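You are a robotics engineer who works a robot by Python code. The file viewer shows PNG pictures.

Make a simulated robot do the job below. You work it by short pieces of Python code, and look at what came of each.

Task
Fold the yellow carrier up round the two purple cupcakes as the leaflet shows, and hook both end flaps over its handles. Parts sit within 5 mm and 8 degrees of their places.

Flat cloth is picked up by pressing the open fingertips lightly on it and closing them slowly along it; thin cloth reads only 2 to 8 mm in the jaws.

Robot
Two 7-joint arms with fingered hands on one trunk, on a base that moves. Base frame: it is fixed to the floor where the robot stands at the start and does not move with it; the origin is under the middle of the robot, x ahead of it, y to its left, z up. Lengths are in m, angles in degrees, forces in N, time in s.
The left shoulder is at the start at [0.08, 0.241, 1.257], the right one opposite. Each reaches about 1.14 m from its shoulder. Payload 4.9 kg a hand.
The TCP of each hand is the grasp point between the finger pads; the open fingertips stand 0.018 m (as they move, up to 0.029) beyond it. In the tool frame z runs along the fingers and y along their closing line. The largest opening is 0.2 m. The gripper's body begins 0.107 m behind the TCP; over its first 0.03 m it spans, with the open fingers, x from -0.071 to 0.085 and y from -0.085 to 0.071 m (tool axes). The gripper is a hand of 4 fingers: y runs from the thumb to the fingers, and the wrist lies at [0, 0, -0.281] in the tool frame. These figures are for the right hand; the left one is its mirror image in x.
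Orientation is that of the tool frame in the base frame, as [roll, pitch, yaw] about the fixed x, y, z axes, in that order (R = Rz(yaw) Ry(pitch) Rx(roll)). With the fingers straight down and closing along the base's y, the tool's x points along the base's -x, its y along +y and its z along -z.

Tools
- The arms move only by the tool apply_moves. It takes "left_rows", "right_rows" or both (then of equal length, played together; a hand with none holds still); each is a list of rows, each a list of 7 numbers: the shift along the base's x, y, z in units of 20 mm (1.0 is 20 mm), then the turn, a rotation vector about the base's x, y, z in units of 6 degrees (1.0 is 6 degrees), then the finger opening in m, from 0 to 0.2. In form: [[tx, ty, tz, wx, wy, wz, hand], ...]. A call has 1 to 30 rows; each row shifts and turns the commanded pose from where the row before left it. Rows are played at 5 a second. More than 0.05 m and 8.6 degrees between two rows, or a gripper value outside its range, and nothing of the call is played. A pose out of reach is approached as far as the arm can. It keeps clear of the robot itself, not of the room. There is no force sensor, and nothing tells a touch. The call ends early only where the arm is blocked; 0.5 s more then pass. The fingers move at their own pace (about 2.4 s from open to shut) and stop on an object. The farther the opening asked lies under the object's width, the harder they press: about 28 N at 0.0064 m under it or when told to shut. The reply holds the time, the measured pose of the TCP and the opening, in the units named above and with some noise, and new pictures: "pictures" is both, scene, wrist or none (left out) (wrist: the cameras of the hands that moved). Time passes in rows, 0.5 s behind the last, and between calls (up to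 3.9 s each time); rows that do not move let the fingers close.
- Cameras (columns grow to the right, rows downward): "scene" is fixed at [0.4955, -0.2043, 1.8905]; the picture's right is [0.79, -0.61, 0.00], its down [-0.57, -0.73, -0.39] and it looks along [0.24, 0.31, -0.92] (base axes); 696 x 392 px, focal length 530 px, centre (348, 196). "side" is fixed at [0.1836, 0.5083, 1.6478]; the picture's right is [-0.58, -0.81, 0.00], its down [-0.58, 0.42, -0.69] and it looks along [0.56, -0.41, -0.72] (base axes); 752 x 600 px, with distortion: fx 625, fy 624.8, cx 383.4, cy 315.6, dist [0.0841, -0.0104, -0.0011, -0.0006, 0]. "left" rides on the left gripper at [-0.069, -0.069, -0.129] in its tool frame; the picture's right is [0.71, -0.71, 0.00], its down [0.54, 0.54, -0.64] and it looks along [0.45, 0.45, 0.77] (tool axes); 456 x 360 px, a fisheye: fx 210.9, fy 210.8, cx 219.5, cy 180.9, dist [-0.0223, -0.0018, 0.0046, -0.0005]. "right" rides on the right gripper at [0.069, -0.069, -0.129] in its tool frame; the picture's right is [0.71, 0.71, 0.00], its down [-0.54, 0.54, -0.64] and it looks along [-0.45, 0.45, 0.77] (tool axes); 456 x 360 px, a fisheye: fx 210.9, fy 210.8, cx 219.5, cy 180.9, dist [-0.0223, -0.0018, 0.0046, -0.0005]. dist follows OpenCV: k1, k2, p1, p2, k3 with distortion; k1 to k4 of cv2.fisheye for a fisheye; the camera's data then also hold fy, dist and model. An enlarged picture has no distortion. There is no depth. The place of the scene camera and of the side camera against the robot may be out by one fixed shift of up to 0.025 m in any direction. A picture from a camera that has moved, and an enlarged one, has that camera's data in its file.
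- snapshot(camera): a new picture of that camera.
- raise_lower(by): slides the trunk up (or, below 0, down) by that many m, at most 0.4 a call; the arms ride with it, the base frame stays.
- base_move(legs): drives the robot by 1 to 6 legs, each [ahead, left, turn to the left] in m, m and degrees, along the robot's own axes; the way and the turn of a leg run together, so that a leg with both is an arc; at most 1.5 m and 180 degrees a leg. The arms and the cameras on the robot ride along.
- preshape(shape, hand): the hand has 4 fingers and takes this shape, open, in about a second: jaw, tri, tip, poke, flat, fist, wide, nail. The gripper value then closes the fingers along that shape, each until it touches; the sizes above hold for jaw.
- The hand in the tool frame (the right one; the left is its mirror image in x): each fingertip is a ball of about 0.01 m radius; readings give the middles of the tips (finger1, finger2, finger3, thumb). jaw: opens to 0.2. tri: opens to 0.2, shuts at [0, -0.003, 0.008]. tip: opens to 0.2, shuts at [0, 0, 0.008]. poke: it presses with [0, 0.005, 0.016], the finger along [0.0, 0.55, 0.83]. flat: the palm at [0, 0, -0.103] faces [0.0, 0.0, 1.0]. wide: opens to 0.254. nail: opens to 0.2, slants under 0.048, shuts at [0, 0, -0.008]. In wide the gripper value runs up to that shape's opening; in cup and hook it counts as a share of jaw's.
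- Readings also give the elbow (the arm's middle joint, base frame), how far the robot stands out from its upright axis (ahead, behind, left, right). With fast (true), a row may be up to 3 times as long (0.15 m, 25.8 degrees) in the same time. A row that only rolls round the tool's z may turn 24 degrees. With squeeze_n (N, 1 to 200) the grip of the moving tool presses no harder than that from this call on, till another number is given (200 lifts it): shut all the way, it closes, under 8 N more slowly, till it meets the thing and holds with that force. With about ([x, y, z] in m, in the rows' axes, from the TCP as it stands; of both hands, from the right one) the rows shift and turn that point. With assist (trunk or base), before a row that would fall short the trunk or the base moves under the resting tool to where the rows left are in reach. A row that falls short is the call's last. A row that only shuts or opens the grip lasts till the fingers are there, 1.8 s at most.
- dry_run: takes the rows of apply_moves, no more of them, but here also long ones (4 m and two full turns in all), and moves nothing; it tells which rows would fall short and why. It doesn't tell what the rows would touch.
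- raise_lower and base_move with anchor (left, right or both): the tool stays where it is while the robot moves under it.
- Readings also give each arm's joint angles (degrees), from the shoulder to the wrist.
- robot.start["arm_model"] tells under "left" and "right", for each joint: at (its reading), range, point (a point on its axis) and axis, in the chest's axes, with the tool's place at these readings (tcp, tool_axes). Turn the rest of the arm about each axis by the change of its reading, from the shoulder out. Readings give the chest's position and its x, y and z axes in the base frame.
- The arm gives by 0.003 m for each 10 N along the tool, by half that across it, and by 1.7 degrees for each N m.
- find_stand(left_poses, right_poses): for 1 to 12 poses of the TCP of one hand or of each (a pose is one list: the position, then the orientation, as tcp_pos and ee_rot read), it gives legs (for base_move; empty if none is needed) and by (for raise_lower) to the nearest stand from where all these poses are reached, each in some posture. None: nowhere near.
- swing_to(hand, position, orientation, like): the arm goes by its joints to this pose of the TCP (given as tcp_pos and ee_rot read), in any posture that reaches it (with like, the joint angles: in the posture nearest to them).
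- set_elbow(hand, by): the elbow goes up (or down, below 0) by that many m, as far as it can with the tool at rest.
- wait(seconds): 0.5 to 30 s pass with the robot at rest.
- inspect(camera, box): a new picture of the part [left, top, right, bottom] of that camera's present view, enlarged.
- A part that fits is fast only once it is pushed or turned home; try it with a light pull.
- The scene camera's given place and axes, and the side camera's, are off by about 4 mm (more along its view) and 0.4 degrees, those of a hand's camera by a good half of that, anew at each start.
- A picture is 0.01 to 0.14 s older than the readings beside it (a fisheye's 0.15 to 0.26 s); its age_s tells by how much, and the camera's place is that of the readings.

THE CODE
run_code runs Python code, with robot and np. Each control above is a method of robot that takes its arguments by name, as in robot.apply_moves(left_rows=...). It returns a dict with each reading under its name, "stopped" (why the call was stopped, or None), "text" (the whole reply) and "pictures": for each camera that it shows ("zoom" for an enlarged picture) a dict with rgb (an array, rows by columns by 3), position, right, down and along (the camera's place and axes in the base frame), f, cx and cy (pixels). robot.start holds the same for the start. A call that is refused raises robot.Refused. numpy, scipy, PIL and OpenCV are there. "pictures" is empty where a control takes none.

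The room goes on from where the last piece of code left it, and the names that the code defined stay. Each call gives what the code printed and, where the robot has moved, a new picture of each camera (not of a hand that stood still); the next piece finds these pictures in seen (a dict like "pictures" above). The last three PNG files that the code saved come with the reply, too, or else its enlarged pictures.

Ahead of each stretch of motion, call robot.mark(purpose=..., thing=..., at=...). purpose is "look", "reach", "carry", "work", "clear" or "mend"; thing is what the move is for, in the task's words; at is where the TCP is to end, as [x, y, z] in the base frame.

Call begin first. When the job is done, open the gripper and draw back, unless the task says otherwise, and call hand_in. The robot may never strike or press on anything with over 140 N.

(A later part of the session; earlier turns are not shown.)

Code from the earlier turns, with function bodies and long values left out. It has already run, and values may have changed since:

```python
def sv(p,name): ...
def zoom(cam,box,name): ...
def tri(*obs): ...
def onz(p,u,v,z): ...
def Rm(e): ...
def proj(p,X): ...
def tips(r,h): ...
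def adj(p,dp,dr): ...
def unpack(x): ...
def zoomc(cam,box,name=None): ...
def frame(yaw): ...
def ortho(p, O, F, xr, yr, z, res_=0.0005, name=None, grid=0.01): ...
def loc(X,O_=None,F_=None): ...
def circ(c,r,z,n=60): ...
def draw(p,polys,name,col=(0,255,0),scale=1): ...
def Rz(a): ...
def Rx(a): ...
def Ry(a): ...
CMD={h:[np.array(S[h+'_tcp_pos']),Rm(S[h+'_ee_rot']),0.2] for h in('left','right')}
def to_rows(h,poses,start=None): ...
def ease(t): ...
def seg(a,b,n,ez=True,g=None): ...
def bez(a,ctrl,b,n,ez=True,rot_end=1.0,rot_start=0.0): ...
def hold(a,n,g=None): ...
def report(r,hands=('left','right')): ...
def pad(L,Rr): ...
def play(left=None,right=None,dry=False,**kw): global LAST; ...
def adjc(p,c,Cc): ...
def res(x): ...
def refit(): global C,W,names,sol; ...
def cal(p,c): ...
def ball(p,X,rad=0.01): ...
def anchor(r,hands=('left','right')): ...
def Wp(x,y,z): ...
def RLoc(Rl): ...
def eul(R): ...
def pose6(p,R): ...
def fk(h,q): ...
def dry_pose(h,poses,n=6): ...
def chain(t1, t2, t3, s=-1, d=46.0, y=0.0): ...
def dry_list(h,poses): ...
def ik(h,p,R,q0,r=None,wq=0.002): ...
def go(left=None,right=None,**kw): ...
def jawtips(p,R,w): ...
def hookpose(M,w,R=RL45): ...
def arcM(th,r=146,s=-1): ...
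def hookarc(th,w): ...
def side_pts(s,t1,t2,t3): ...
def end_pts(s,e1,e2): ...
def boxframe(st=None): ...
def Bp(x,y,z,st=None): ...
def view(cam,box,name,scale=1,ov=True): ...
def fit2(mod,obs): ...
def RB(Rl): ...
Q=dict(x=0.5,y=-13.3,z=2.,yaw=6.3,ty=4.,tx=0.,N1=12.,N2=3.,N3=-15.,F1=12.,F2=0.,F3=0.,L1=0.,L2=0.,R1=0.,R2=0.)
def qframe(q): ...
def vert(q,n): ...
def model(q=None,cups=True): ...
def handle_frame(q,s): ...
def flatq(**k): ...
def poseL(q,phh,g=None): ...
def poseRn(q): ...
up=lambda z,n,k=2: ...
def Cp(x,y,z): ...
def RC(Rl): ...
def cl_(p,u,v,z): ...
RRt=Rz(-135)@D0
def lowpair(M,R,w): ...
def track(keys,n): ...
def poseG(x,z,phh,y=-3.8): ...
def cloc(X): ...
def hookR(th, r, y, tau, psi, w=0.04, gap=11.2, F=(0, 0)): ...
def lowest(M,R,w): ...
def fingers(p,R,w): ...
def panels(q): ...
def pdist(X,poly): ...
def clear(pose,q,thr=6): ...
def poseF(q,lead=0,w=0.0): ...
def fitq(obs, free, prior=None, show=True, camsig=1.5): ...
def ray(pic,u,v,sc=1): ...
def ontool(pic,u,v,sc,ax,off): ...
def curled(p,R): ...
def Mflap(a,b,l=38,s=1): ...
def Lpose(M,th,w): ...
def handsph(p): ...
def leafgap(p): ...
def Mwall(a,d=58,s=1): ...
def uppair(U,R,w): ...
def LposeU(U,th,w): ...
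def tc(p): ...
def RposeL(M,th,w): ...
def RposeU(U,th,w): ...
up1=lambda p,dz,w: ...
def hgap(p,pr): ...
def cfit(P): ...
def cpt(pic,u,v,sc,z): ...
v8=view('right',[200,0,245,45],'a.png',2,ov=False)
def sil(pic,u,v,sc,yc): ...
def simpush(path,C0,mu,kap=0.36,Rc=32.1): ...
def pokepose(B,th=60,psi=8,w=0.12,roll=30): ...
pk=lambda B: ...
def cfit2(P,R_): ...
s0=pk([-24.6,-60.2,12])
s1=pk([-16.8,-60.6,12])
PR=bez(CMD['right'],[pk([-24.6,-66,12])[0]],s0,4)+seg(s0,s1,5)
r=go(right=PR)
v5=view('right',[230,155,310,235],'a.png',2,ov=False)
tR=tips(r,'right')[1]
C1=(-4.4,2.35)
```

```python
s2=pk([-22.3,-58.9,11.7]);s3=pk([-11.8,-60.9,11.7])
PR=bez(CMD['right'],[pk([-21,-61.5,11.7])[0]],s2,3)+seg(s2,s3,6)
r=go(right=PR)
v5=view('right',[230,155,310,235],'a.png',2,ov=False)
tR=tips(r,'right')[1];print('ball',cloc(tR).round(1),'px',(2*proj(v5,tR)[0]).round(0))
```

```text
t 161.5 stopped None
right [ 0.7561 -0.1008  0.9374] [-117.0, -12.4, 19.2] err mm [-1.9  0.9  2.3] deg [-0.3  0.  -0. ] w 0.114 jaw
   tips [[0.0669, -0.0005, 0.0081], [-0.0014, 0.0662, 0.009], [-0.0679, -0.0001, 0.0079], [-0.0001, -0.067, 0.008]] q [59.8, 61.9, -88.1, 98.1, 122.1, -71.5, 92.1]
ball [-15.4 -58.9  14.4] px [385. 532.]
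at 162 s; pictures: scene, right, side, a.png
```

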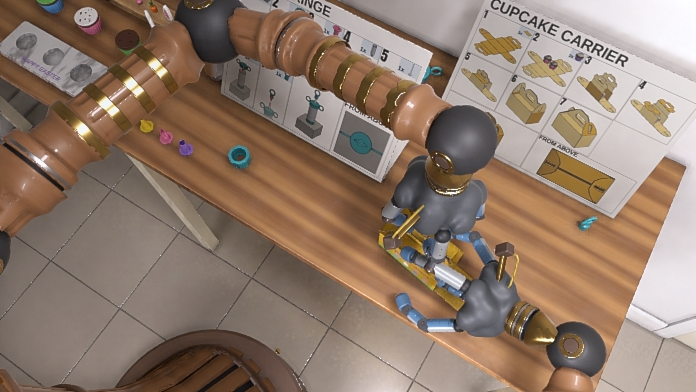

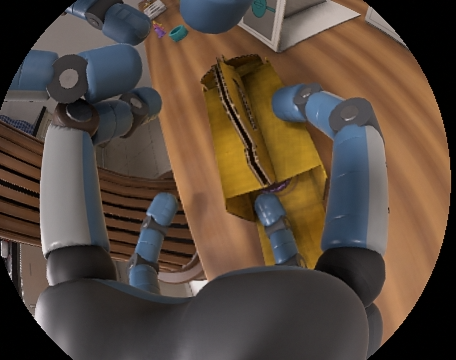

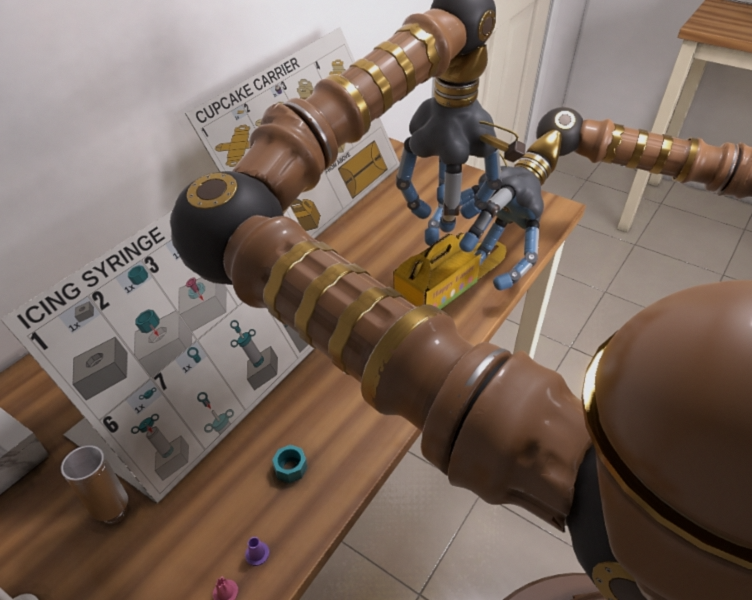

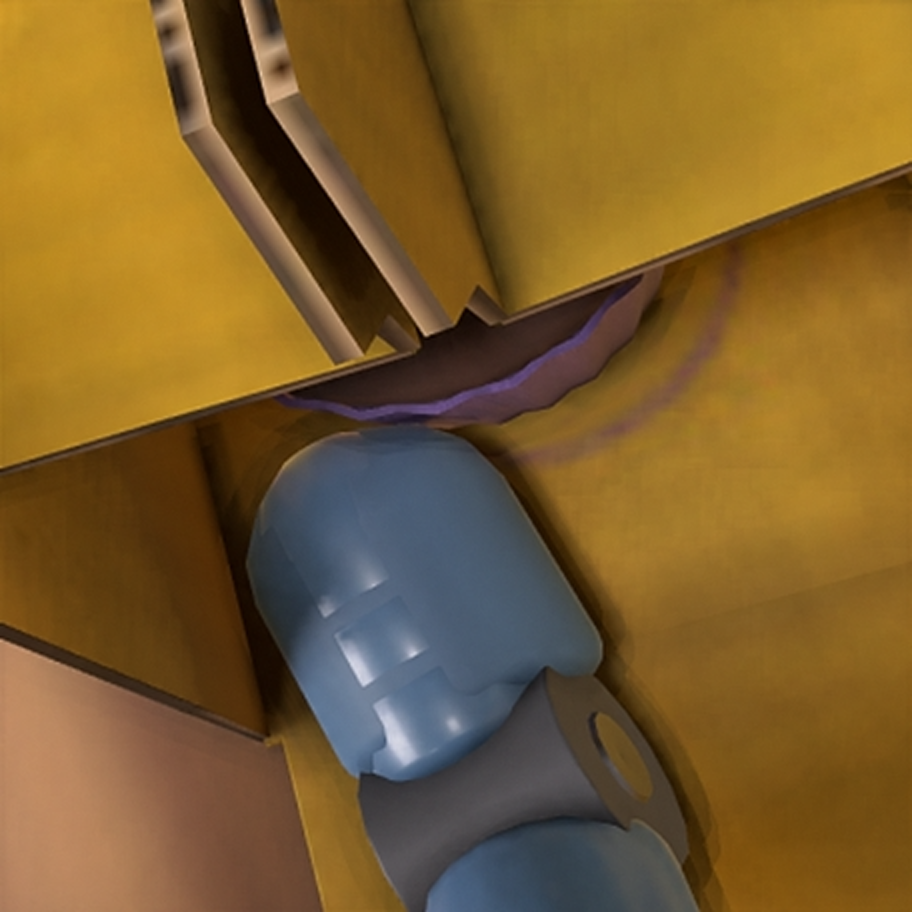

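```python
print('wall corner',cpt(v5,265,738,2,-0.8).round(1),'hinge',cpt(v5,800,593,2,0).round(1),'near wall',cpt(v5,200,450,2,0).round(1))
print('ring',cfit2([cpt(v5,u,v,2,0) for u,v in[(520,460),(575,451),(635,421),(685,378),(718,325),(735,265)]],20.9))
print('base',cfit2([cpt(v5,u,v,2,0) for u,v in[(455,424),(500,423),(550,407),(597,376),(632,339),(655,298)]],19.3))
print('rim',cfit2([cpt(v5,u,v,2,28) for u,v in[(290,405),(362,417),(437,412),(513,387),(582,342),(637,283)]],25.8))
print('tip outline',[cpt(v5,u,v,2,14.4).round(1)[:2].tolist() for u,v in[(247,563),(256,510),(285,462),(340,433),(420,426),(465,440),(500,472),(602,640)]])
print([cloc(t).round(1) for t in tips(r,'right')],[cloc(t).round(1) for t in tips(r,'left')])
v3=view('side',[385,220,515,330],'c.png',1.3)
```

```text
wall corner [-35.2 -70.9  -0.8] hinge [ 15.7 -70.7   0. ] near wall [-34.7 -41.    0. ]
ring (array([  0.6, -31.5]), np.float64(0.09))
base (array([ -2.9, -28.4]), np.float64(0.2))
rim (array([ -3. , -28.3]), np.float64(0.1))
tip outline [[-28.6, -58.0], [-26.6, -53.4], [-22.8, -49.7], [-17.1, -48.6], [-9.9, -50.3], [-6.3, -52.8], [-4.1, -56.6], [0.1, -73.3]]
[array([ 31.6, -19.5,  87.5]), array([-15.4, -58.9,  14.4]), array([-97.4, -45.6,  58.3]), array([-50.9,  -5.2, 131.1])] [array([-25.3, -26.1, 178.9]), array([ 18.7, -25.8, 177.8]), array([ 19.1,  18.5, 177.5]), array([-26.6,  18.7, 178.1])]
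at 162 s; pictures: c.png
```

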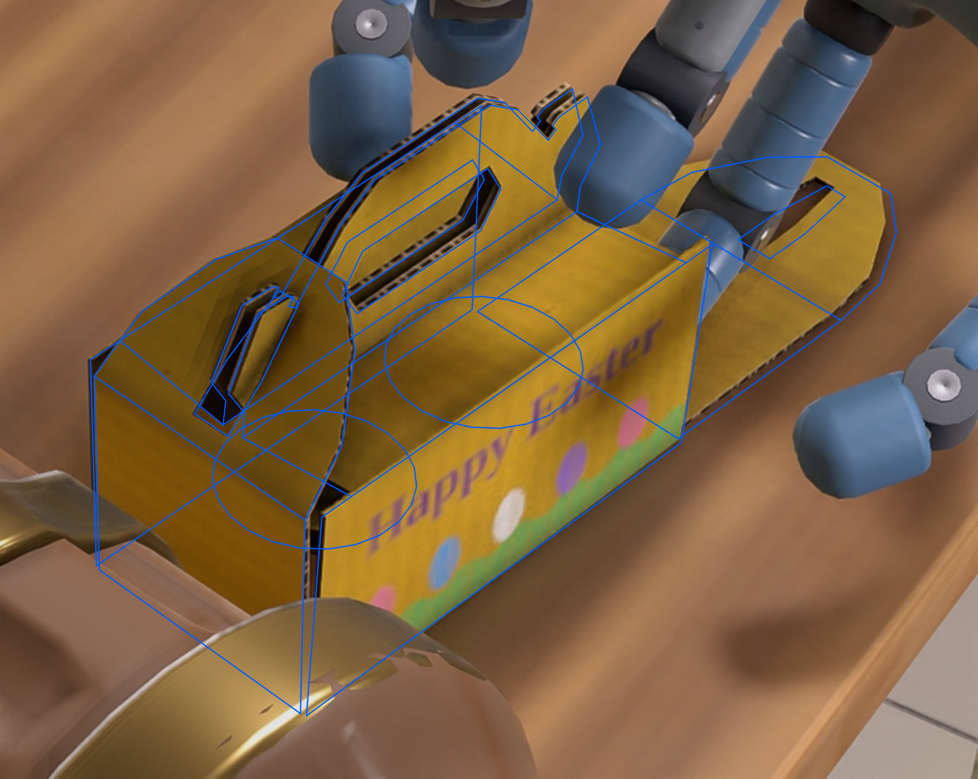

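```python
def marks(pic,pts,name,sc,rad=0.01):
    C_=[]
    for X in pts:
        a=np.linspace(0,2*np.pi,25);C_.append(X+rad*(np.outer(np.cos(a),pic['right'])+np.outer(np.sin(a),pic['down'])))
    draw(pic,C_+model(cups=False),name,scale=sc,col=(255,0,0))
T=tips(r,'right')
va=zoomc('side',[440,215,530,300]);marks(va,T,'a.png',1.3)
vb=zoomc('scene',[375,225,485,325]);marks(vb,T,'b.png',1.6)
vc=zoomc('right',[180,40,360,240]);marks(vc,T,'c.png',2)
```

```text
at 162 s; pictures: a.png, b.png, c.png
```

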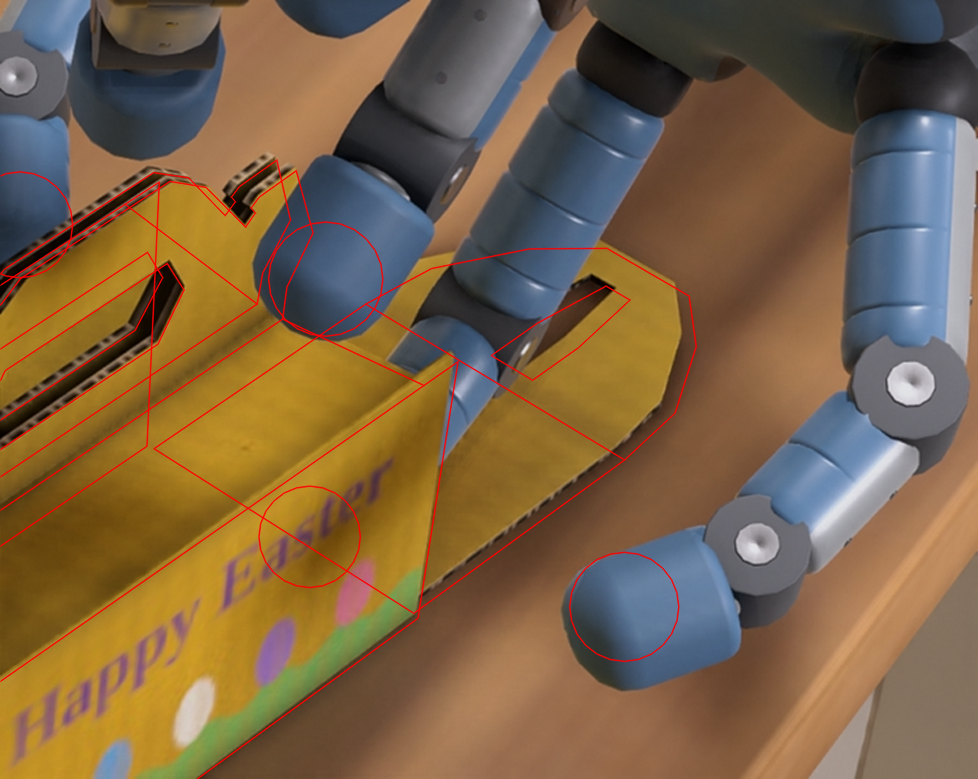

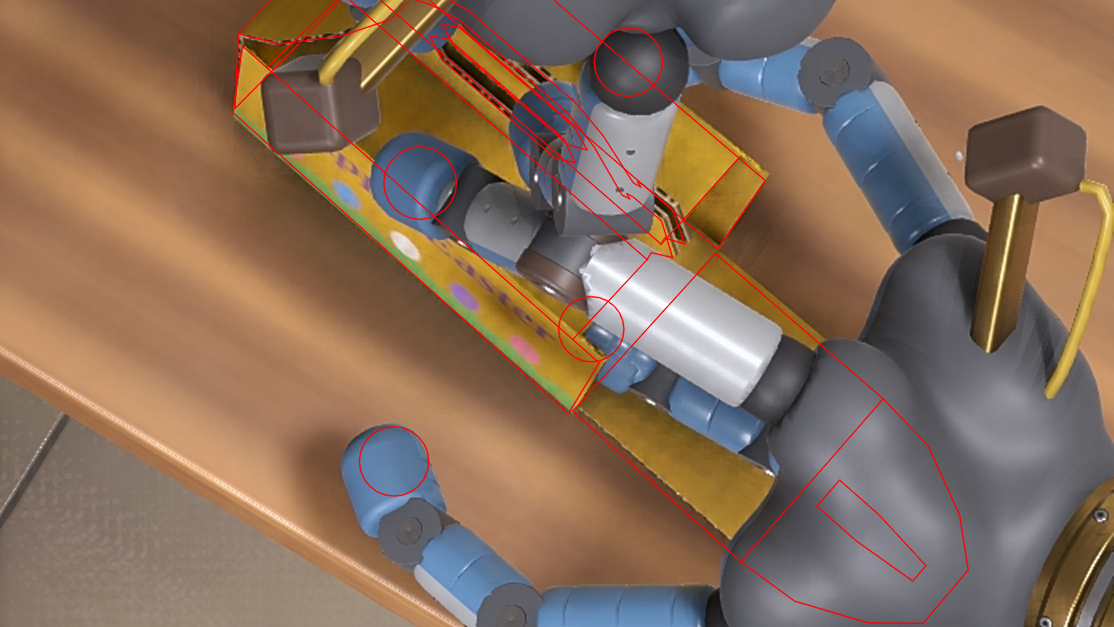

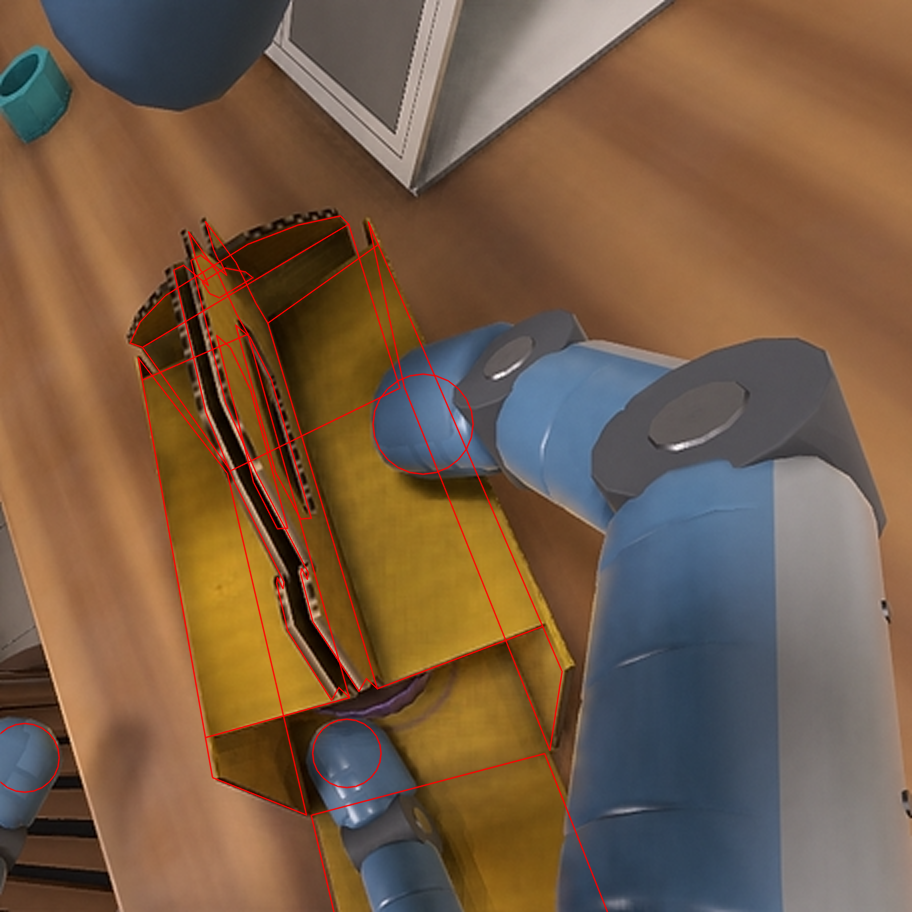

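```python
Qs=dict(Q);Q.update(y=-35.3)   # the frame in which v8 was fitted
print('left rim at the gap',cpt(v8,440,459,2,28).round(1),' right rim ref',cpt(v8,100,860,2,28).round(1), 'icing foot',cpt(v8,440,337,2,33).round(1))
Q.update(Qs)
def simtap(P,dirv,v,mb=0.025,mc=0.04,muc=0.3,mut=0.45,kx=500,ky=1500,T=0.6):
    dirv=np.array(dirv,float);dirv/=np.linalg.norm(dirv);P=np.array(P)/1000
    X=np.zeros(3);V=np.zeros(3);I=mb*0.06**2;c=np.array([[-0.0035,-0.028],[-0.0033,0.032]]);c0=c.copy();vc=np.zeros((2,2));F=P.copy();dt=5e-5;g=9.81
    sup=np.array([[a*0.03,b*0.06] for a in(-1,1) for b in(-1,1)]);N=(mb+2*mc)*g/4
    for i in range(int(T/dt)):
        t=i*dt;vf=dirv*v*np.clip((0.35-t)/0.25,0,1);F=F+vf*dt
        cs,sn=np.cos(X[2]),np.sin(X[2]);R2=np.array([[cs,-sn],[sn,cs]]);rp=R2@P;vp=V[:2]+V[2]*np.array([-rp[1],rp[0]])
        f=np.array([kx,ky])*(F-X[:2]-rp)+4*(vf-vp)
        if f@dirv<0:f=f*0
        tq=rp[0]*f[1]-rp[1]*f[0];ft=f.copy()
        for j in range(2):
            rr=c[j]-X[:2];u=vc[j]-V[:2]-V[2]*np.array([-rr[1],rr[0]]);fr=muc*mc*g*u/max(np.linalg.norm(u),1e-3)
            vc[j]-=fr/mc*dt;ft+=fr;tq+=rr[0]*fr[1]-rr[1]*fr[0]
        rs=sup@R2.T;us=V[:2]+V[2]*np.c_[-rs[:,1],rs[:,0]];fs=-mut*N*us/np.maximum(np.linalg.norm(us,axis=1),2e-3)[:,None]
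        ft+=fs.sum(0);tq+=(rs[:,0]*fs[:,1]-rs[:,1]*fs[:,0]).sum()
        V+=np.r_[ft/mb,tq/I]*dt;X+=V*dt;c+=vc*dt
    return (((c-X[:2])@R2-c0)*1000).round(1).tolist(),(X[:2]*1000).round(0).tolist(),round(np.degrees(X[2]),1)
for P,dv in(((36,-70),(-0.8,0.6)),((36,-70),(-0.6,0.8)),((37,-45),(-0.8,0.6)),((37,-25),(-0.82,0.57))):
    print(P,dv,simtap(P,dv,0.16))
qr=np.array(r['right_joint angles'])
for psi in(20,35,50):
  for th in(40,50):
    p=lowpair(Cp(75,-65,15),RC(Rz(psi)@Rx(th)@RRt),0.0);q_,e,el=ik('right',p[0],p[1],qr);print(psi,th,q_.round(0),'%.3f'%e,el.round(2))
```

```text
left rim at the gap [ 1.4 11.7 28. ]  right rim ref [-31.3 -31.3  28. ] icing foot [ 1.2 18.8 33. ]
(36, -70) (-0.8, 0.6) ([[2.2, -2.7], [1.2, -2.2]], [-18.0, 26.0], np.float64(-8.5))
(36, -70) (-0.6, 0.8) ([[1.9, -3.1], [1.6, -3.0]], [-17.0, 31.0], np.float64(-3.2))
(37, -45) (-0.8, 0.6) ([[2.7, -2.5], [1.9, -2.2]], [-24.0, 25.0], np.float64(-5.5))
(37, -25) (-0.82, 0.57) ([[2.6, -1.7], [2.8, -1.9]], [-29.0, 20.0], np.float64(0.7))
20 40 [ 38.  75. -88.  73. 115. -83.  49.] 0.000 [ 0.58 -0.48  1.14]
20 50 [ 37.  71. -85.  66. 120. -88.  43.] 0.000 [ 0.58 -0.47  1.11]
35 40 [ 31.  79. -93.  63. 121. -91.  32.] 0.000 [ 0.62 -0.43  1.17]
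35 50 [ 28.  77. -92.  52. 128. -97.  26.] 0.000 [ 0.62 -0.41  1.15]
50 40 [  23.   83. -100.   52.  126.  -97.   16.] 0.000 [ 0.64 -0.38  1.19]
50 50 [  16.   80. -101.   35.  133. -107.    8.] 0.000 [ 0.65 -0.32  1.17]
at 162 s; pictures: none, as the robot has not moved
```

```python
sh=fitq([(vc,2,{'NA-':(307,815),'NB-':(213,777),'Nb-':(206,738),'FA-':(556,748),'FB-':(572,665),'Fb-':(546,624),'FB+':(368,220),'NB+':(139,357),'NC-':(353,697),'FC-':(378,686)}),
(va,1.3,{'NB-':(453,353),'NA-':(417,605),'RO+':(591,274),'RO-':(616,291),'NE-':(289,166),'FE-':(270,155)})],['x','y','yaw','N1','N2','F1','F2'])
for s,k in((-1,'N'),(1,'F')):
    print(k,[np.round(v,1) for v in chain(Q[k+'1'],Q[k+'2'],Q[k+'3'],s)])
def striker(B,th=55,psi=25,w=0.10):
    R=RC(Rz(psi)@Rx(th)@RRt);t=jawtips(np.zeros(3),R,w);tc_=t@qframe(Q)[1];o=np.argsort(t[:,2])[:2];j=o[np.argmin(tc_[o,0])]
    return [Cp(*B)-t[j],R,w]
dv=np.array([-0.72,0.69,0]);dv/=np.linalg.norm(dv);Bc=np.array([37.0,-70,19])-13*dv
al=CMD['left'];sideL=[Cp(-26,32,188),al[1],al[2]]
for s in(-48,-20,0):
    p=striker(Bc+s*dv);print(s,[cloc(x).round(0) for x in jawtips(*p)],clear(p,Q,10),'hands %.0f'%hgap(sideL,p))
print('end hands %.0f'%hgap(sideL,striker(Bc+38*dv)))
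for v in(0.16,0.18,0.2):
    print(v,simtap((37,-70),dv[:2],v),simtap((37,-70),dv[:2],v,mb=0.015,mc=0.02,muc=0.36,mut=0.6))
```

```text
{'x': -19.4, 'y': -37.0, 'z': 0, 'yaw': 0.1, 'ty': 0, 'tx': 0, 'N1': 88.9, 'N2': 99.3, 'N3': 98.3, 'F1': 87.6, 'F2': 100.3, 'F3': 93.9, 'L1': 87.5, 'L2': 47.8, 'R1': 0, 'R2': 0.0}
  shift [ 0.6 -0.1 -0.5] res {'NA-': [1.1, -0.2], 'NB-': [0.4, 0.2], 'Nb-': [0.3, -0.1], 'FA-': [-0.2, -0.2], 'FB-': [-0.9, 0.6], 'Fb-': [0.4, -0.3], 'FB+': [-0.2, -0.2], 'NB+': [-0.9, 0.2], 'NC-': [-0.2, 0.0], 'FC-': [0.8, 0.2]}
  shift [-0.6  0.1 -0.1] res {'NB-': [-0.1, 0.1], 'NA-': [-1.5, 0.6], 'RO+': [0.6, 0.4], 'RO-': [0.4, -0.3], 'NE-': [-0.2, -0.3], 'FE-': [0.1, -0.3]}
N [array([-36. ,   0. ,  -0.8]), array([-37.3,   0. ,  65.7]), array([-2.7,  0. , 60.7]), array([ -2.8,   0. , 106.7]), np.float64(89.9)]
F [array([36. ,  0. , -0.8]), array([38.8,  0. , 65.6]), array([ 4.2,  0. , 60.9]), array([  1.1,   0. , 106.8]), np.float64(93.9)]
-48 [array([137., -32.,  89.]), array([158., -76.,  19.]), array([  81., -112.,   19.]), array([ 60., -68.,  89.])] finger z 10 body z 52  hands 111
-20 [array([117., -13.,  89.]), array([138., -57.,  19.]), array([ 61., -93.,  19.]), array([ 40., -49.,  89.])] finger z 10 body z 52  hands 89
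0 [array([103.,   1.,  89.]), array([123., -43.,  19.]), array([ 46., -79.,  19.]), array([ 26., -35.,  89.])] finger z 10 body z 52 f2.0-Fwall 2 hands 76
end hands 41
0.16 ([[2.1, -2.9], [1.4, -2.6]], [-18.0, 28.0], np.float64(-6.2)) ([[1.9, -2.5], [1.2, -2.3]], [-18.0, 28.0], np.float64(-6.2))
0.18 ([[2.9, -3.8], [1.9, -3.4]], [-20.0, 32.0], np.float64(-7.1)) ([[2.5, -3.3], [1.6, -2.9]], [-20.0, 32.0], np.float64(-7.1))
0.2 ([[3.7, -4.9], [2.4, -4.3]], [-22.0, 36.0], np.float64(-8.0)) ([[3.1, -4.2], [2.0, -3.7]], [-22.0, 36.0], np.float64(-8.1))
at 162 s; pictures: none, as the robot has not moved
```

```python
st=striker(Bc-48*dv);ar=CMD['right'];fQ=qframe(Q)[1]
c1=ar[0]+fQ@np.array([0,-0.07,0.022]);c2=st[0]+fQ@np.array([-0.05,-0.075,0.012])
PR=bez(ar,[c1,c1+fQ@np.array([0.01,-0.05,0]),c2],st,17,rot_start=0.25)
for i,p in enumerate(PR): p[2]=0.115 if i<6 else 0.10
for p in PR: print(cloc(p[0]).round(0),clear(p,Q,8),'hands %.0f'%hgap(CMD['left'],p))
TAP=[striker(Bc+s*dv) for s in(-20,18,38)]
print([round(hgap(CMD['left'],p)) for p in TAP])
print(play(right=PR+hold(st,1)+TAP,dry=True)['text'][:100])
```

```text
[-32. -50.  77.] finger z 6 body z 49 f1.0-Rend 5 hands 15
[-31. -61.  80.] finger z 9 body z 53 f1.0-Rend 8 hands 18
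[-30. -74.  83.] finger z 12 body z 56  hands 22
[-28. -87.  86.] finger z 15 body z 58  hands 28
[ -25. -101.   88.] finger z 17 body z 61  hands 35
[ -19. -113.   89.] finger z 18 body z 62  hands 44
[ -12. -123.   88.] finger z 25 body z 63  hands 59
[  -2. -131.   87.] finger z 25 body z 63  hands 67
[  11. -135.   85.] finger z 24 body z 62  hands 74
[  25. -136.   81.] finger z 22 body z 60  hands 81
[  40. -134.   77.] finger z 20 body z 58  hands 84
[  55. -129.   73.] finger z 17 body z 57  hands 84
[  70. -120.   69.] finger z 15 body z 55  hands 84
[  84. -110.   66.] finger z 13 body z 54  hands 83
[ 95. -99.  63.] finger z 12 body z 53  hands 82
[105. -88.  60.] finger z 11 body z 52  hands 81
[112. -78.  58.] finger z 10 body z 52  hands 80
[60, 24, 6]
right_rows 21 max step 0.0380 m 4.5 deg
every row is in reach
right fingertips at the last pose, as now bent (base frame): [[0.856, -0.013, 0.954], [0.885, -0.059, 0.877], [0.807, -0.111, 0.877], [0.777, -0.066, 0.954]]
every row is in reach
right fingertips at the last pose, as now bent (base frame): [[0.856, -0.013,
at 162 s; pictures: scene, side
```

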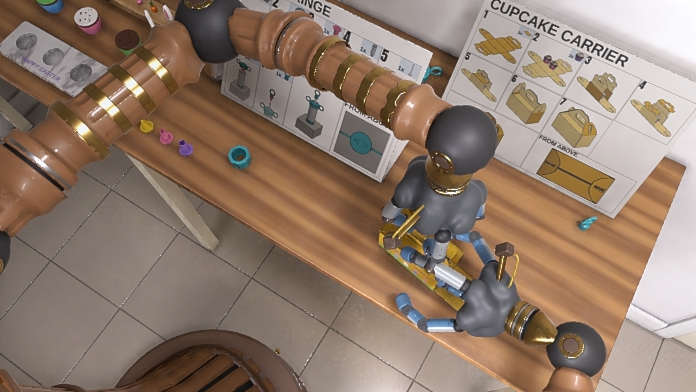

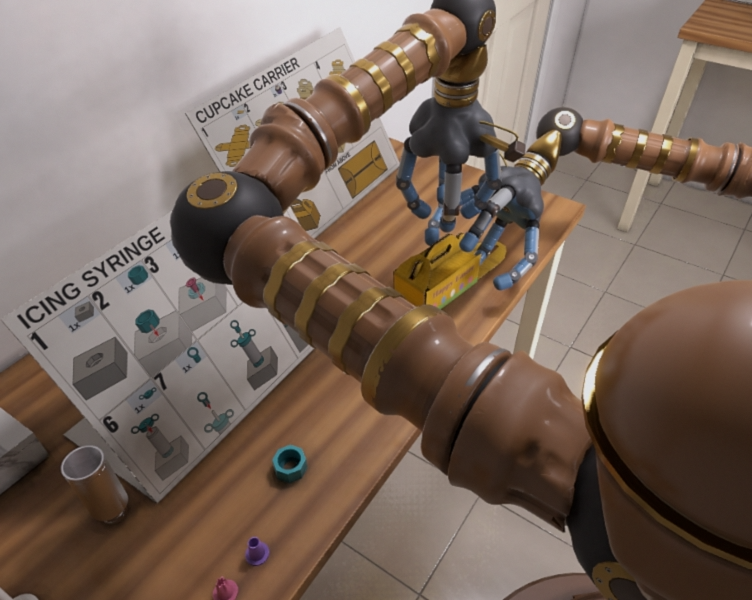

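```python
a1=[ar[0]+np.array([0,0,0.005]),ar[1],ar[2]]
PR=[a1]+bez(a1,[c1,c1+fQ@np.array([0.01,-0.045,0]),c2],st,16,rot_start=0.25)
for i,p in enumerate(PR): p[2]=0.115 if i<7 else 0.10
sideL=[Cp(-21,32,186),al[1],al[2]]
PL=hold(al,7)+seg(al,sideL,8)
print([round(hgap(sideL,p)) for p in TAP],min(hgap(a,b) for a,b in zip(PL,PR)))
robot.mark(purpose='mend',thing='cupcakes, to slide back onto their rings',at=[float(v) for v in st[0]])
r=go(left=PL,right=PR)
print([cloc(t).round(1) for t in tips(r,'right')])
T=tips(r,'right');va=zoomc('right',[60,30,300,250]);marks(va,T,'a.png',2);vb=zoomc('scene',[370,210,530,330]);marks(vb,T,'b.png',1.6)
```

```text
[86, 56, 37] 9.80401512591858
t 165.7 stopped None
left [ 0.7584 -0.0296  1.0438] [-179.9, 0.3, 53.5] err mm [ 0.1 -0.8 -3.3] deg [-0.2  0.3  0. ] w 0.0437 jaw
   tips [[-0.0313, 0.0002, 0.0073], [-0.0002, 0.0314, 0.0082], [0.0317, 0.0007, 0.0084], [-0.0002, -0.0321, 0.008]] q [21.3, 88.7, -79.4, 102.8, 91.0, -100.4, 44.9]
right [ 0.9065 -0.1175  0.9218] [-134.8, -35.4, 63.4] err mm [0.6 1.  2.4] deg [-0.  -0.1  0.2] w 0.0994 jaw
   tips [[0.0603, 0.0011, 0.0077], [0.0001, 0.0594, 0.0077], [-0.0601, 0.0004, 0.0077], [-0.0004, -0.0603, 0.0081]] q [26.3, 72.6, -77.3, 44.8, 121.9, -100.7, 32.4]
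[array([139.1, -31.4,  90.6]), array([158.4, -75.5,  22. ]), array([  82.3, -111.8,   21.3]), array([ 60.7, -67.5,  90.7])]
at 166 s; pictures: scene, right, left, side, a.png, b.png
```

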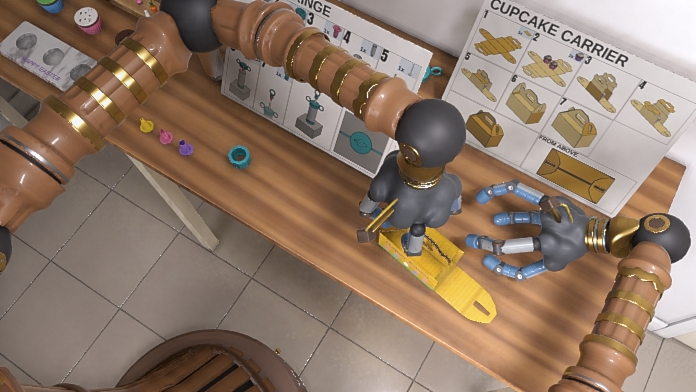

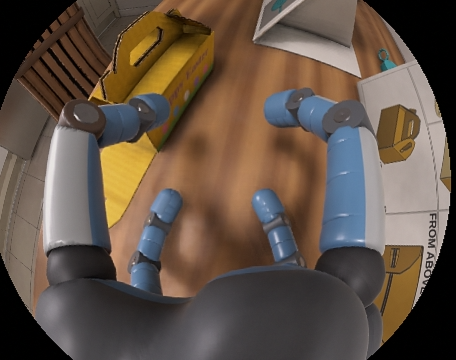

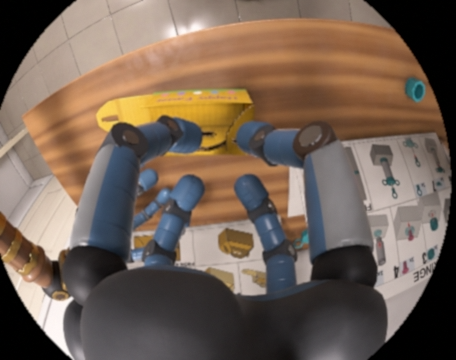

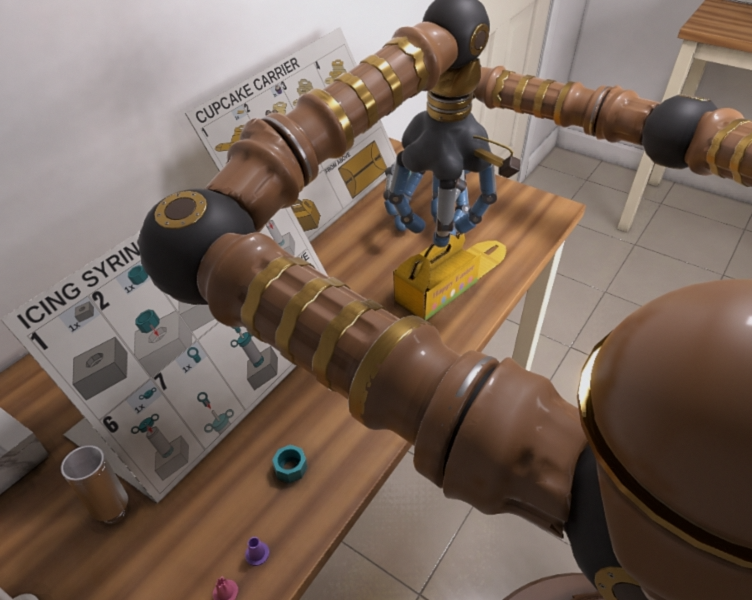

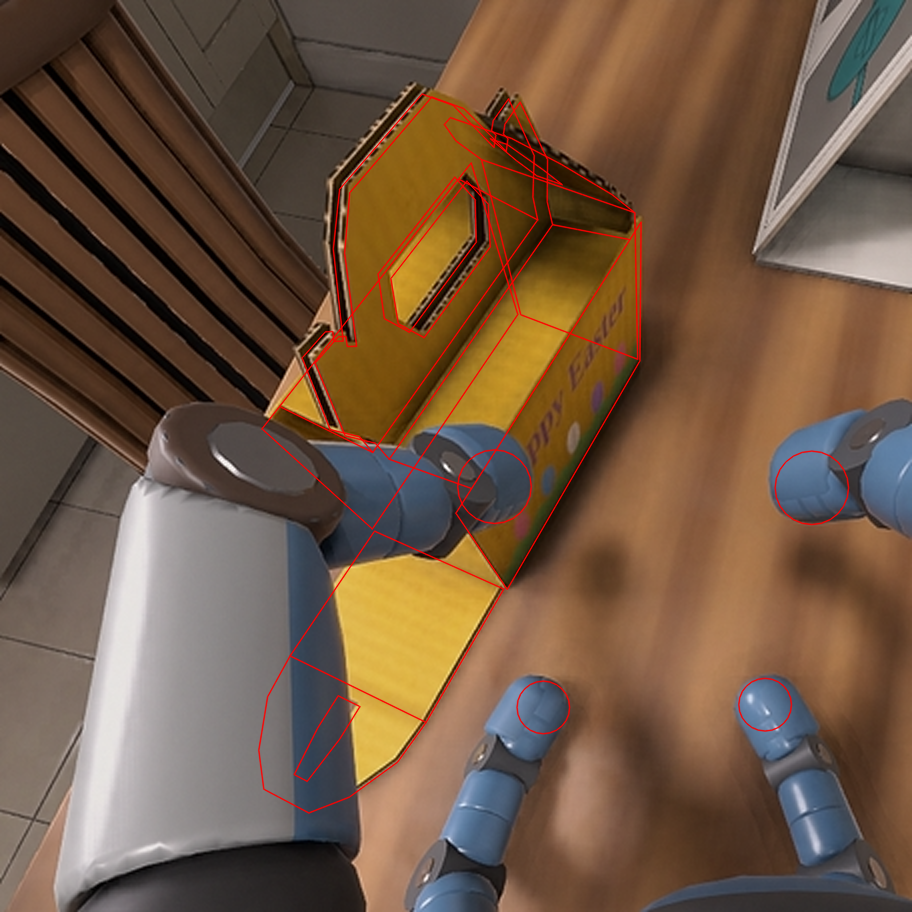

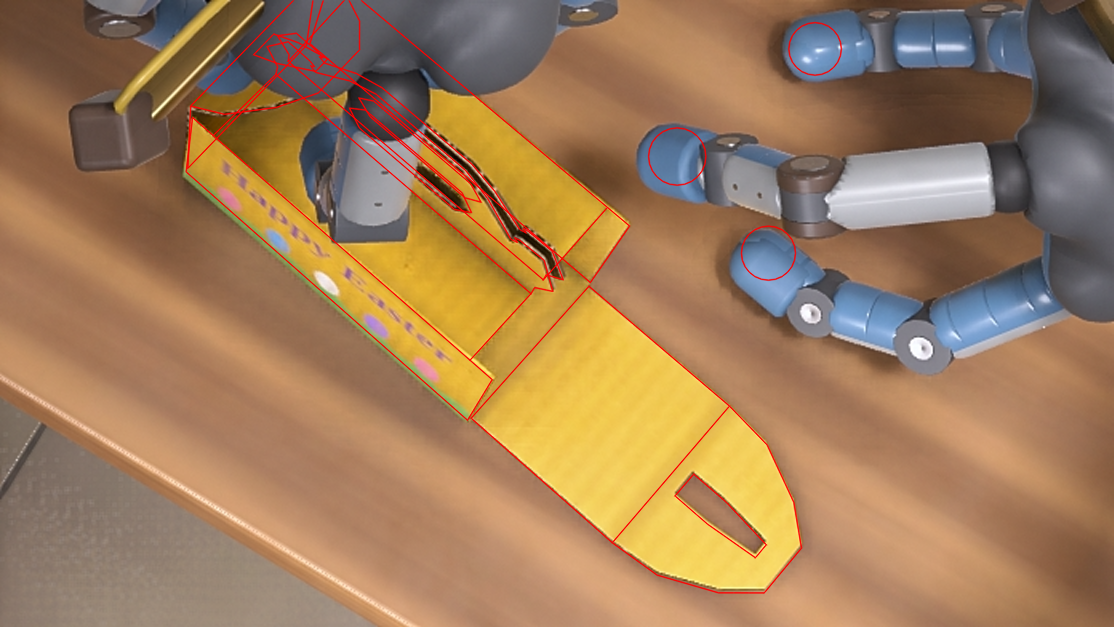

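```python
Bc2=Bc+np.array([0,0,-1.5])
TAP=[striker(Bc2+s*dv,psi=ps) for s,ps in((-20,22),(18,21),(38,21))]
robot.mark(purpose='mend',thing='carrier, pushed so that the cupcakes slide back onto their rings',at=[float(v) for v in TAP[-1][0]])
r=go(right=TAP)
Qb=dict(Q);Q.update(x=Q['x']-20,y=Q['y']+32,yaw=-7)
T=tips(r,'right');va=zoomc('right',[60,30,300,250]);marks(va,T,'a.png',2);vb=zoomc('scene',[350,200,510,320]);marks(vb,T,'b.png',1.6);vc=zoomc('left',[80,60,300,200]);marks(vc,T,'c.png',2)
```

```text
t 166.8 stopped None
right [ 0.8384 -0.0705  0.92  ] [-134.7, -35.5, 59.4] err mm [-0.  -0.   2.1] deg [ 0.1 -0.   0.2] w 0.0995 jaw
   tips [[0.0603, 0.0011, 0.0077], [0.0001, 0.0594, 0.0077], [-0.0601, 0.0004, 0.0077], [-0.0004, -0.0603, 0.0081]] q [37.1, 67.2, -79.6, 71.8, 119.9, -88.9, 48.0]
at 167 s; pictures: scene, right, side, a.png, b.png, c.png
```

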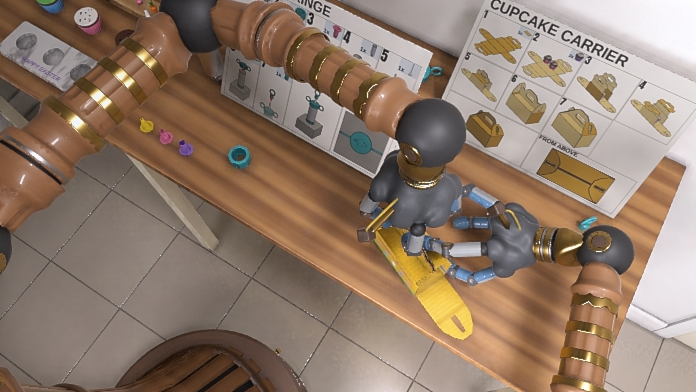

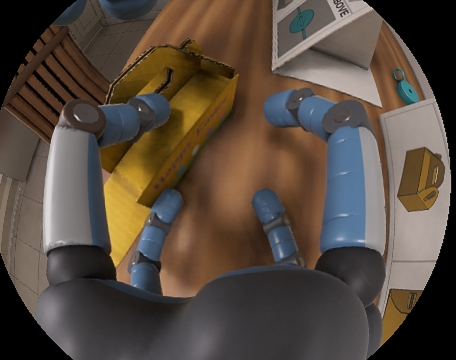

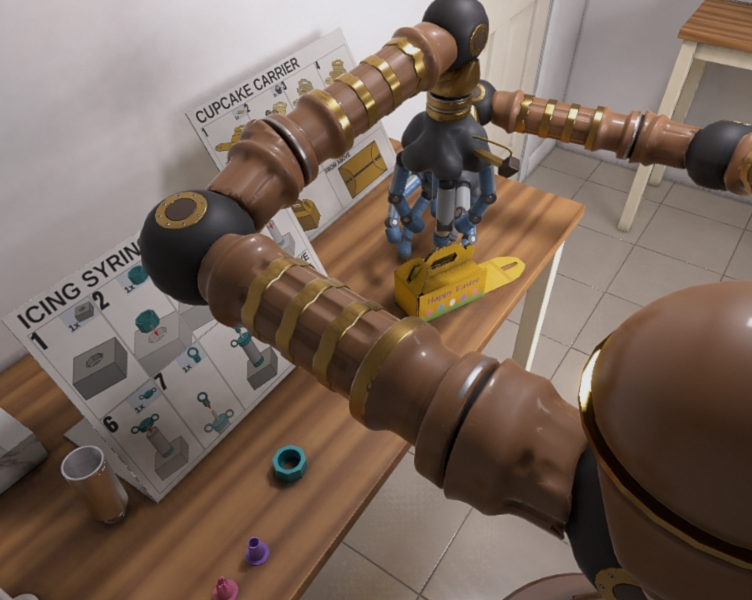

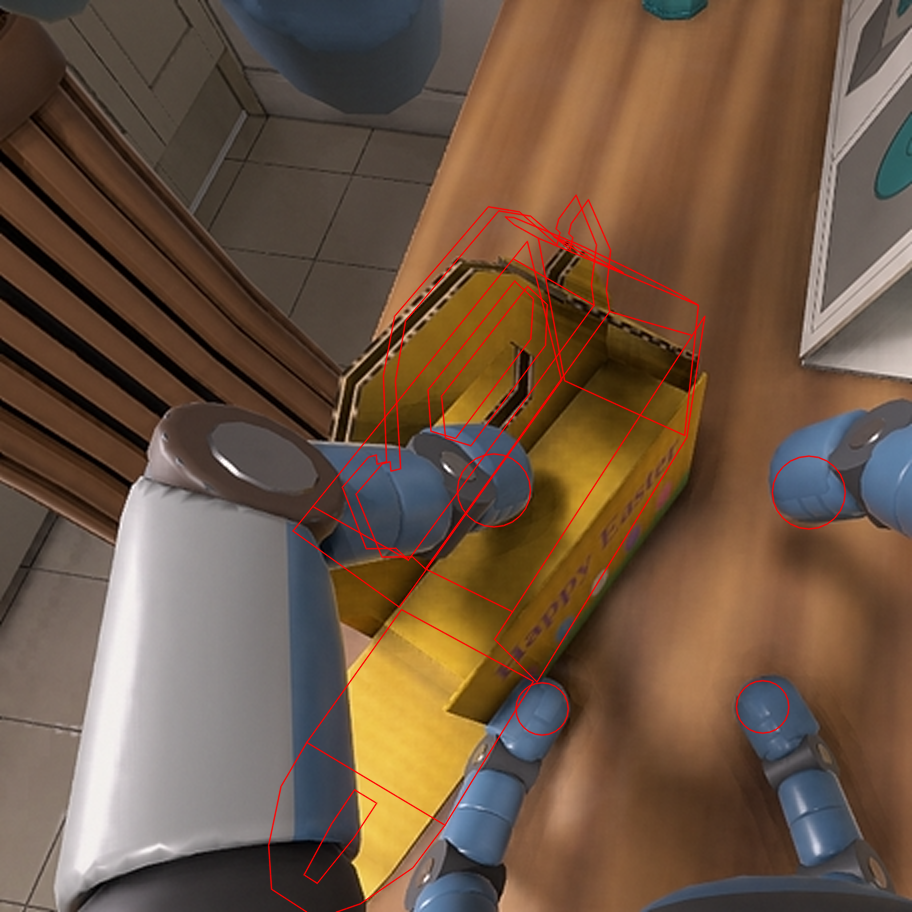

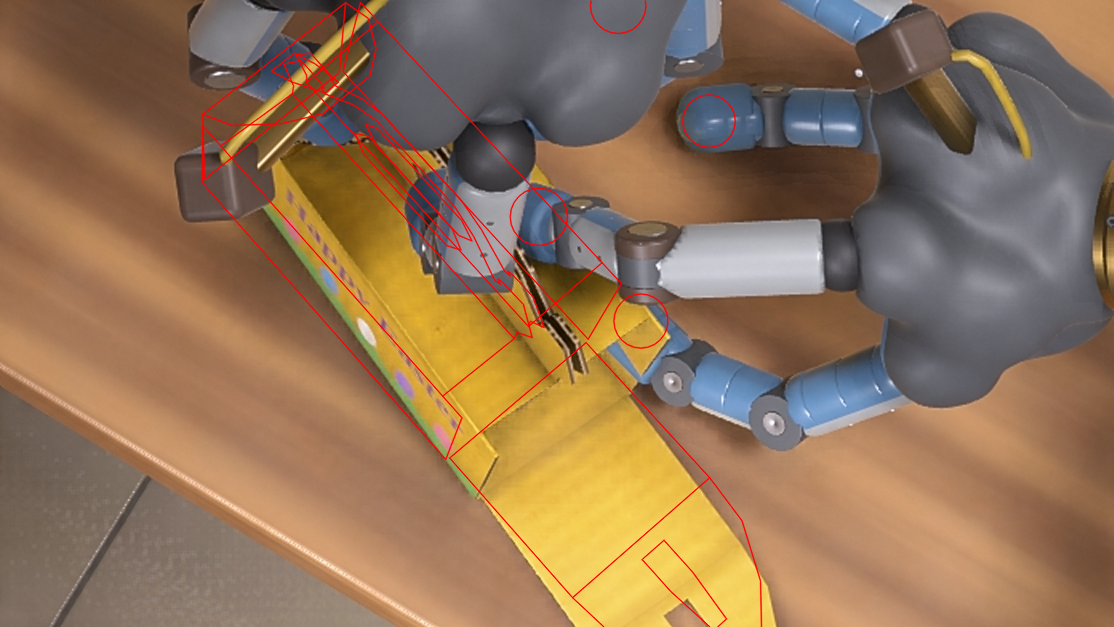

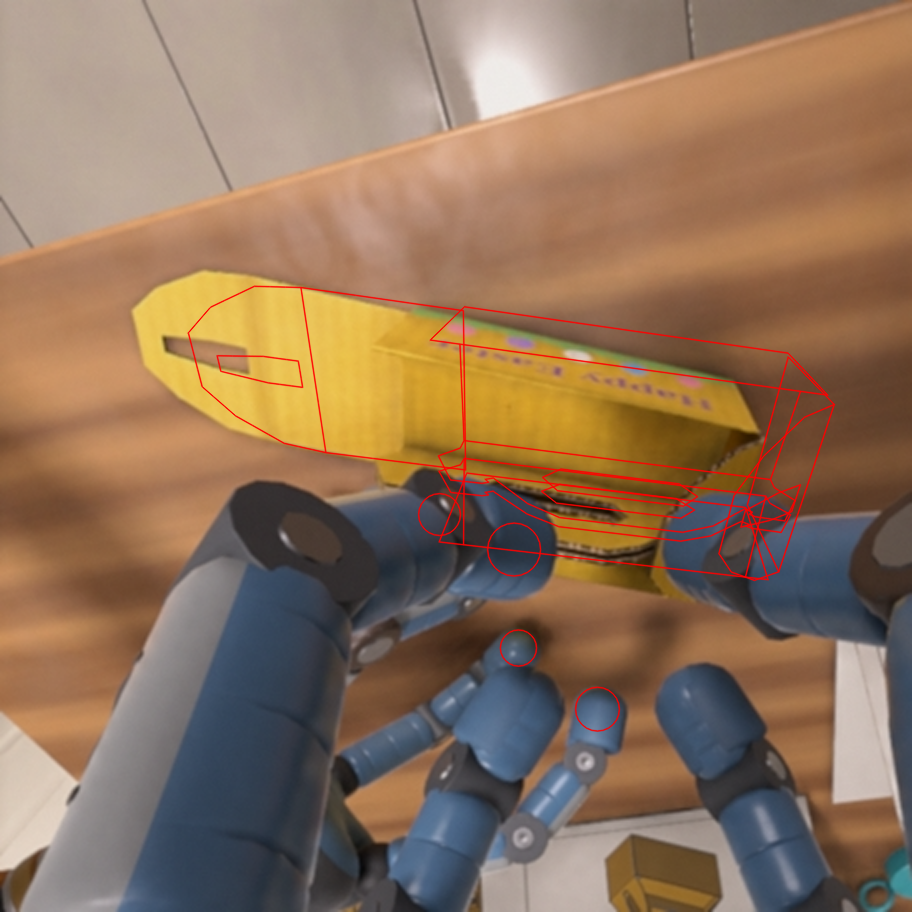

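```python
Q.update(x=-34,y=-28,yaw=-13)
sh=fitq([(vb,1.6,{'NA-':(476,496),'NB-':(497,456),'FB-':(669,337),'FA-':(631,391),'Ro-':(666,618),'Ro+':(687,599)}),
(vc,2,{'NA-':(409,308),'NA+':(731,378),'NB-':(375,347),'NB+':(757,432),'RO-':(164,336),'RO+':(164,351),'Ro-':(246,350),'Ro+':(248,375),'RT-':(132,311),'RT+':(140,358)}),
(va,2,{'FB-':(447,711),'FB+':(706,372),'NA-':(372,637)})],['x','y','yaw','N1','F1'])
print([cloc(t).round(1) for t in tips(r,'right')])
fQ=qframe(Q)[1];ar=CMD['right']
lookR=RposeL([2,-200,17],48,0.064)
print(cloc(lookR[0]+lookR[1]@np.array([0.069,-0.069,-0.129])),loc(lookR[0]))
PR=bez(ar,[ar[0]+fQ@np.array([0.03,-0.05,0.005]),lookR[0]+fQ@np.array([0.07,0.0,0.015])],lookR,16,rot_start=0.15)
for i,p in enumerate(PR): p[2]=0.10 if i<6 else 0.064
for p in PR: print(cloc(p[0]).round(0),clear(p,Q,8),'hands %.0f'%hgap(CMD['left'],p))
print(ik('right',lookR[0],lookR[1],np.array(r['right_joint angles'])))
```

```text
{'x': -36.3, 'y': -27.6, 'z': 0, 'yaw': -11.6, 'ty': 0, 'tx': 0, 'N1': 90.1, 'N2': 99.3, 'N3': 98.3, 'F1': 86.3, 'F2': 100.3, 'F3': 93.9, 'L1': 87.5, 'L2': 47.8, 'R1': 0, 'R2': 0.0}
  shift [ 1.9 -0.2  0.4] res {'NA-': [0.0, 1.5], 'NB-': [0.1, 0.8], 'FB-': [-0.1, -0.5], 'FA-': [-0.9, -0.3], 'Ro-': [0.2, -0.7], 'Ro+': [1.1, -0.1]}
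  shift [-3.6  1.3  1.4] res {'NA-': [3.5, 0.6], 'NA+': [0.5, 1.8], 'NB-': [-1.5, 0.1], 'NB+': [0.0, 0.1], 'RO-': [-1.8, -0.5], 'RO+': [0.1, 0.0], 'Ro-': [-0.5, -1.3], 'Ro+': [0.3, -0.5], 'RT-': [-0.2, -0.7], 'RT+': [2.4, 4.0]}
  shift [ 0.2 -0.9 -2.3] res {'FB-': [0.7, -0.4], 'FB+': [-0.4, -0.0], 'NA-': [-0.2, 0.9]}
[array([93.6, 33.2, 88.9]), array([118.7,  -7.8,  20.2]), array([ 48.2, -54. ,  19.4]), array([ 20.8, -13.2,  89. ])]
[   2.     -216.6444  203.2578] [ -71.5813 -210.258    44.4233]
[ 77. -22.  57.] finger z 9 body z 51 f2.0-Fwall 3 hands 45
[ 80. -30.  58.] finger z 10 body z 52 f2.0-Fwall 6 hands 52
[ 83. -40.  58.] finger z 10 body z 53  hands 61
[ 85. -53.  59.] finger z 11 body z 54  hands 71
[ 85. -68.  59.] finger z 11 body z 55  hands 81
[ 84. -85.  59.] finger z 11 body z 57  hands 93
[  80. -102.   59.] finger z 21 body z 58  hands 106
[  75. -120.   58.] finger z 21 body z 58  hands 119
[  68. -136.   57.] finger z 20 body z 59  hands 131
[  60. -151.   56.] finger z 18 body z 59  hands 143
[  50. -163.   54.] finger z 17 body z 59  hands 153
[  40. -173.   52.] finger z 15 body z 58  hands 158
[  29. -180.   50.] finger z 13 body z 58  hands 162
[  19. -184.   48.] finger z 11 body z 57  hands 162
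[  10. -186.   46.] finger z 9 body z 56  hands 160
[   2. -186.   44.] finger z 8 body z 55  hands 158
(array([ 74.8139,  62.5866, -87.9352, 106.7805, 104.7326, -73.3486,  74.9356]), np.float64(1.5276842667260386e-05), array([ 0.3646, -0.6153,  1.0482]))
at 167 s; pictures: none, as the robot has not moved
```

```python
lookR=RposeL([12,-250,18],61,0.064)
PR=bez(ar,[ar[0]+fQ@np.array([0.03,-0.06,0.005]),lookR[0]+fQ@np.array([0.06,0.03,0.012])],lookR,16,rot_start=0.15)
for i,p in enumerate(PR): p[2]=0.10 if i<6 else 0.064
print([clear(p,Q,5) for p in PR[::3]])
robot.mark(purpose='look',thing='cupcakes inside the carrier',at=[float(v) for v in lookR[0]])
r=go(right=PR)
print(r['right_elbow'])
v2=view('right',[165,0,275,110],'a.png',2);v5=view('right',[185,10,245,70],'b.png',2,ov=False)
```

```text
['finger z 9 body z 51 f2.0-Fwall 3', 'finger z 10 body z 52 ', 'finger z 21 body z 49 ', 'finger z 18 body z 42 ', 'finger z 13 body z 34 ', 'finger z 9 body z 27 ']
t 170.4 stopped None
right [ 0.7639 -0.2931  0.9111] [-128.3, -38.3, 22.6] err mm [0.3 0.2 2.2] deg [-0.1 -0.2 -0.1] w 0.0652 jaw
   tips [[0.0413, -0.0002, 0.0081], [0.0006, 0.0421, 0.0079], [-0.0425, 0.0002, 0.008], [0.0004, -0.0417, 0.0078]] q [78.3, 57.3, -84.6, 96.3, 115.9, -78.8, 60.4]
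[0.3382, -0.6032, 1.0133]
at 170 s; pictures: scene, right, side, a.png, b.png
```

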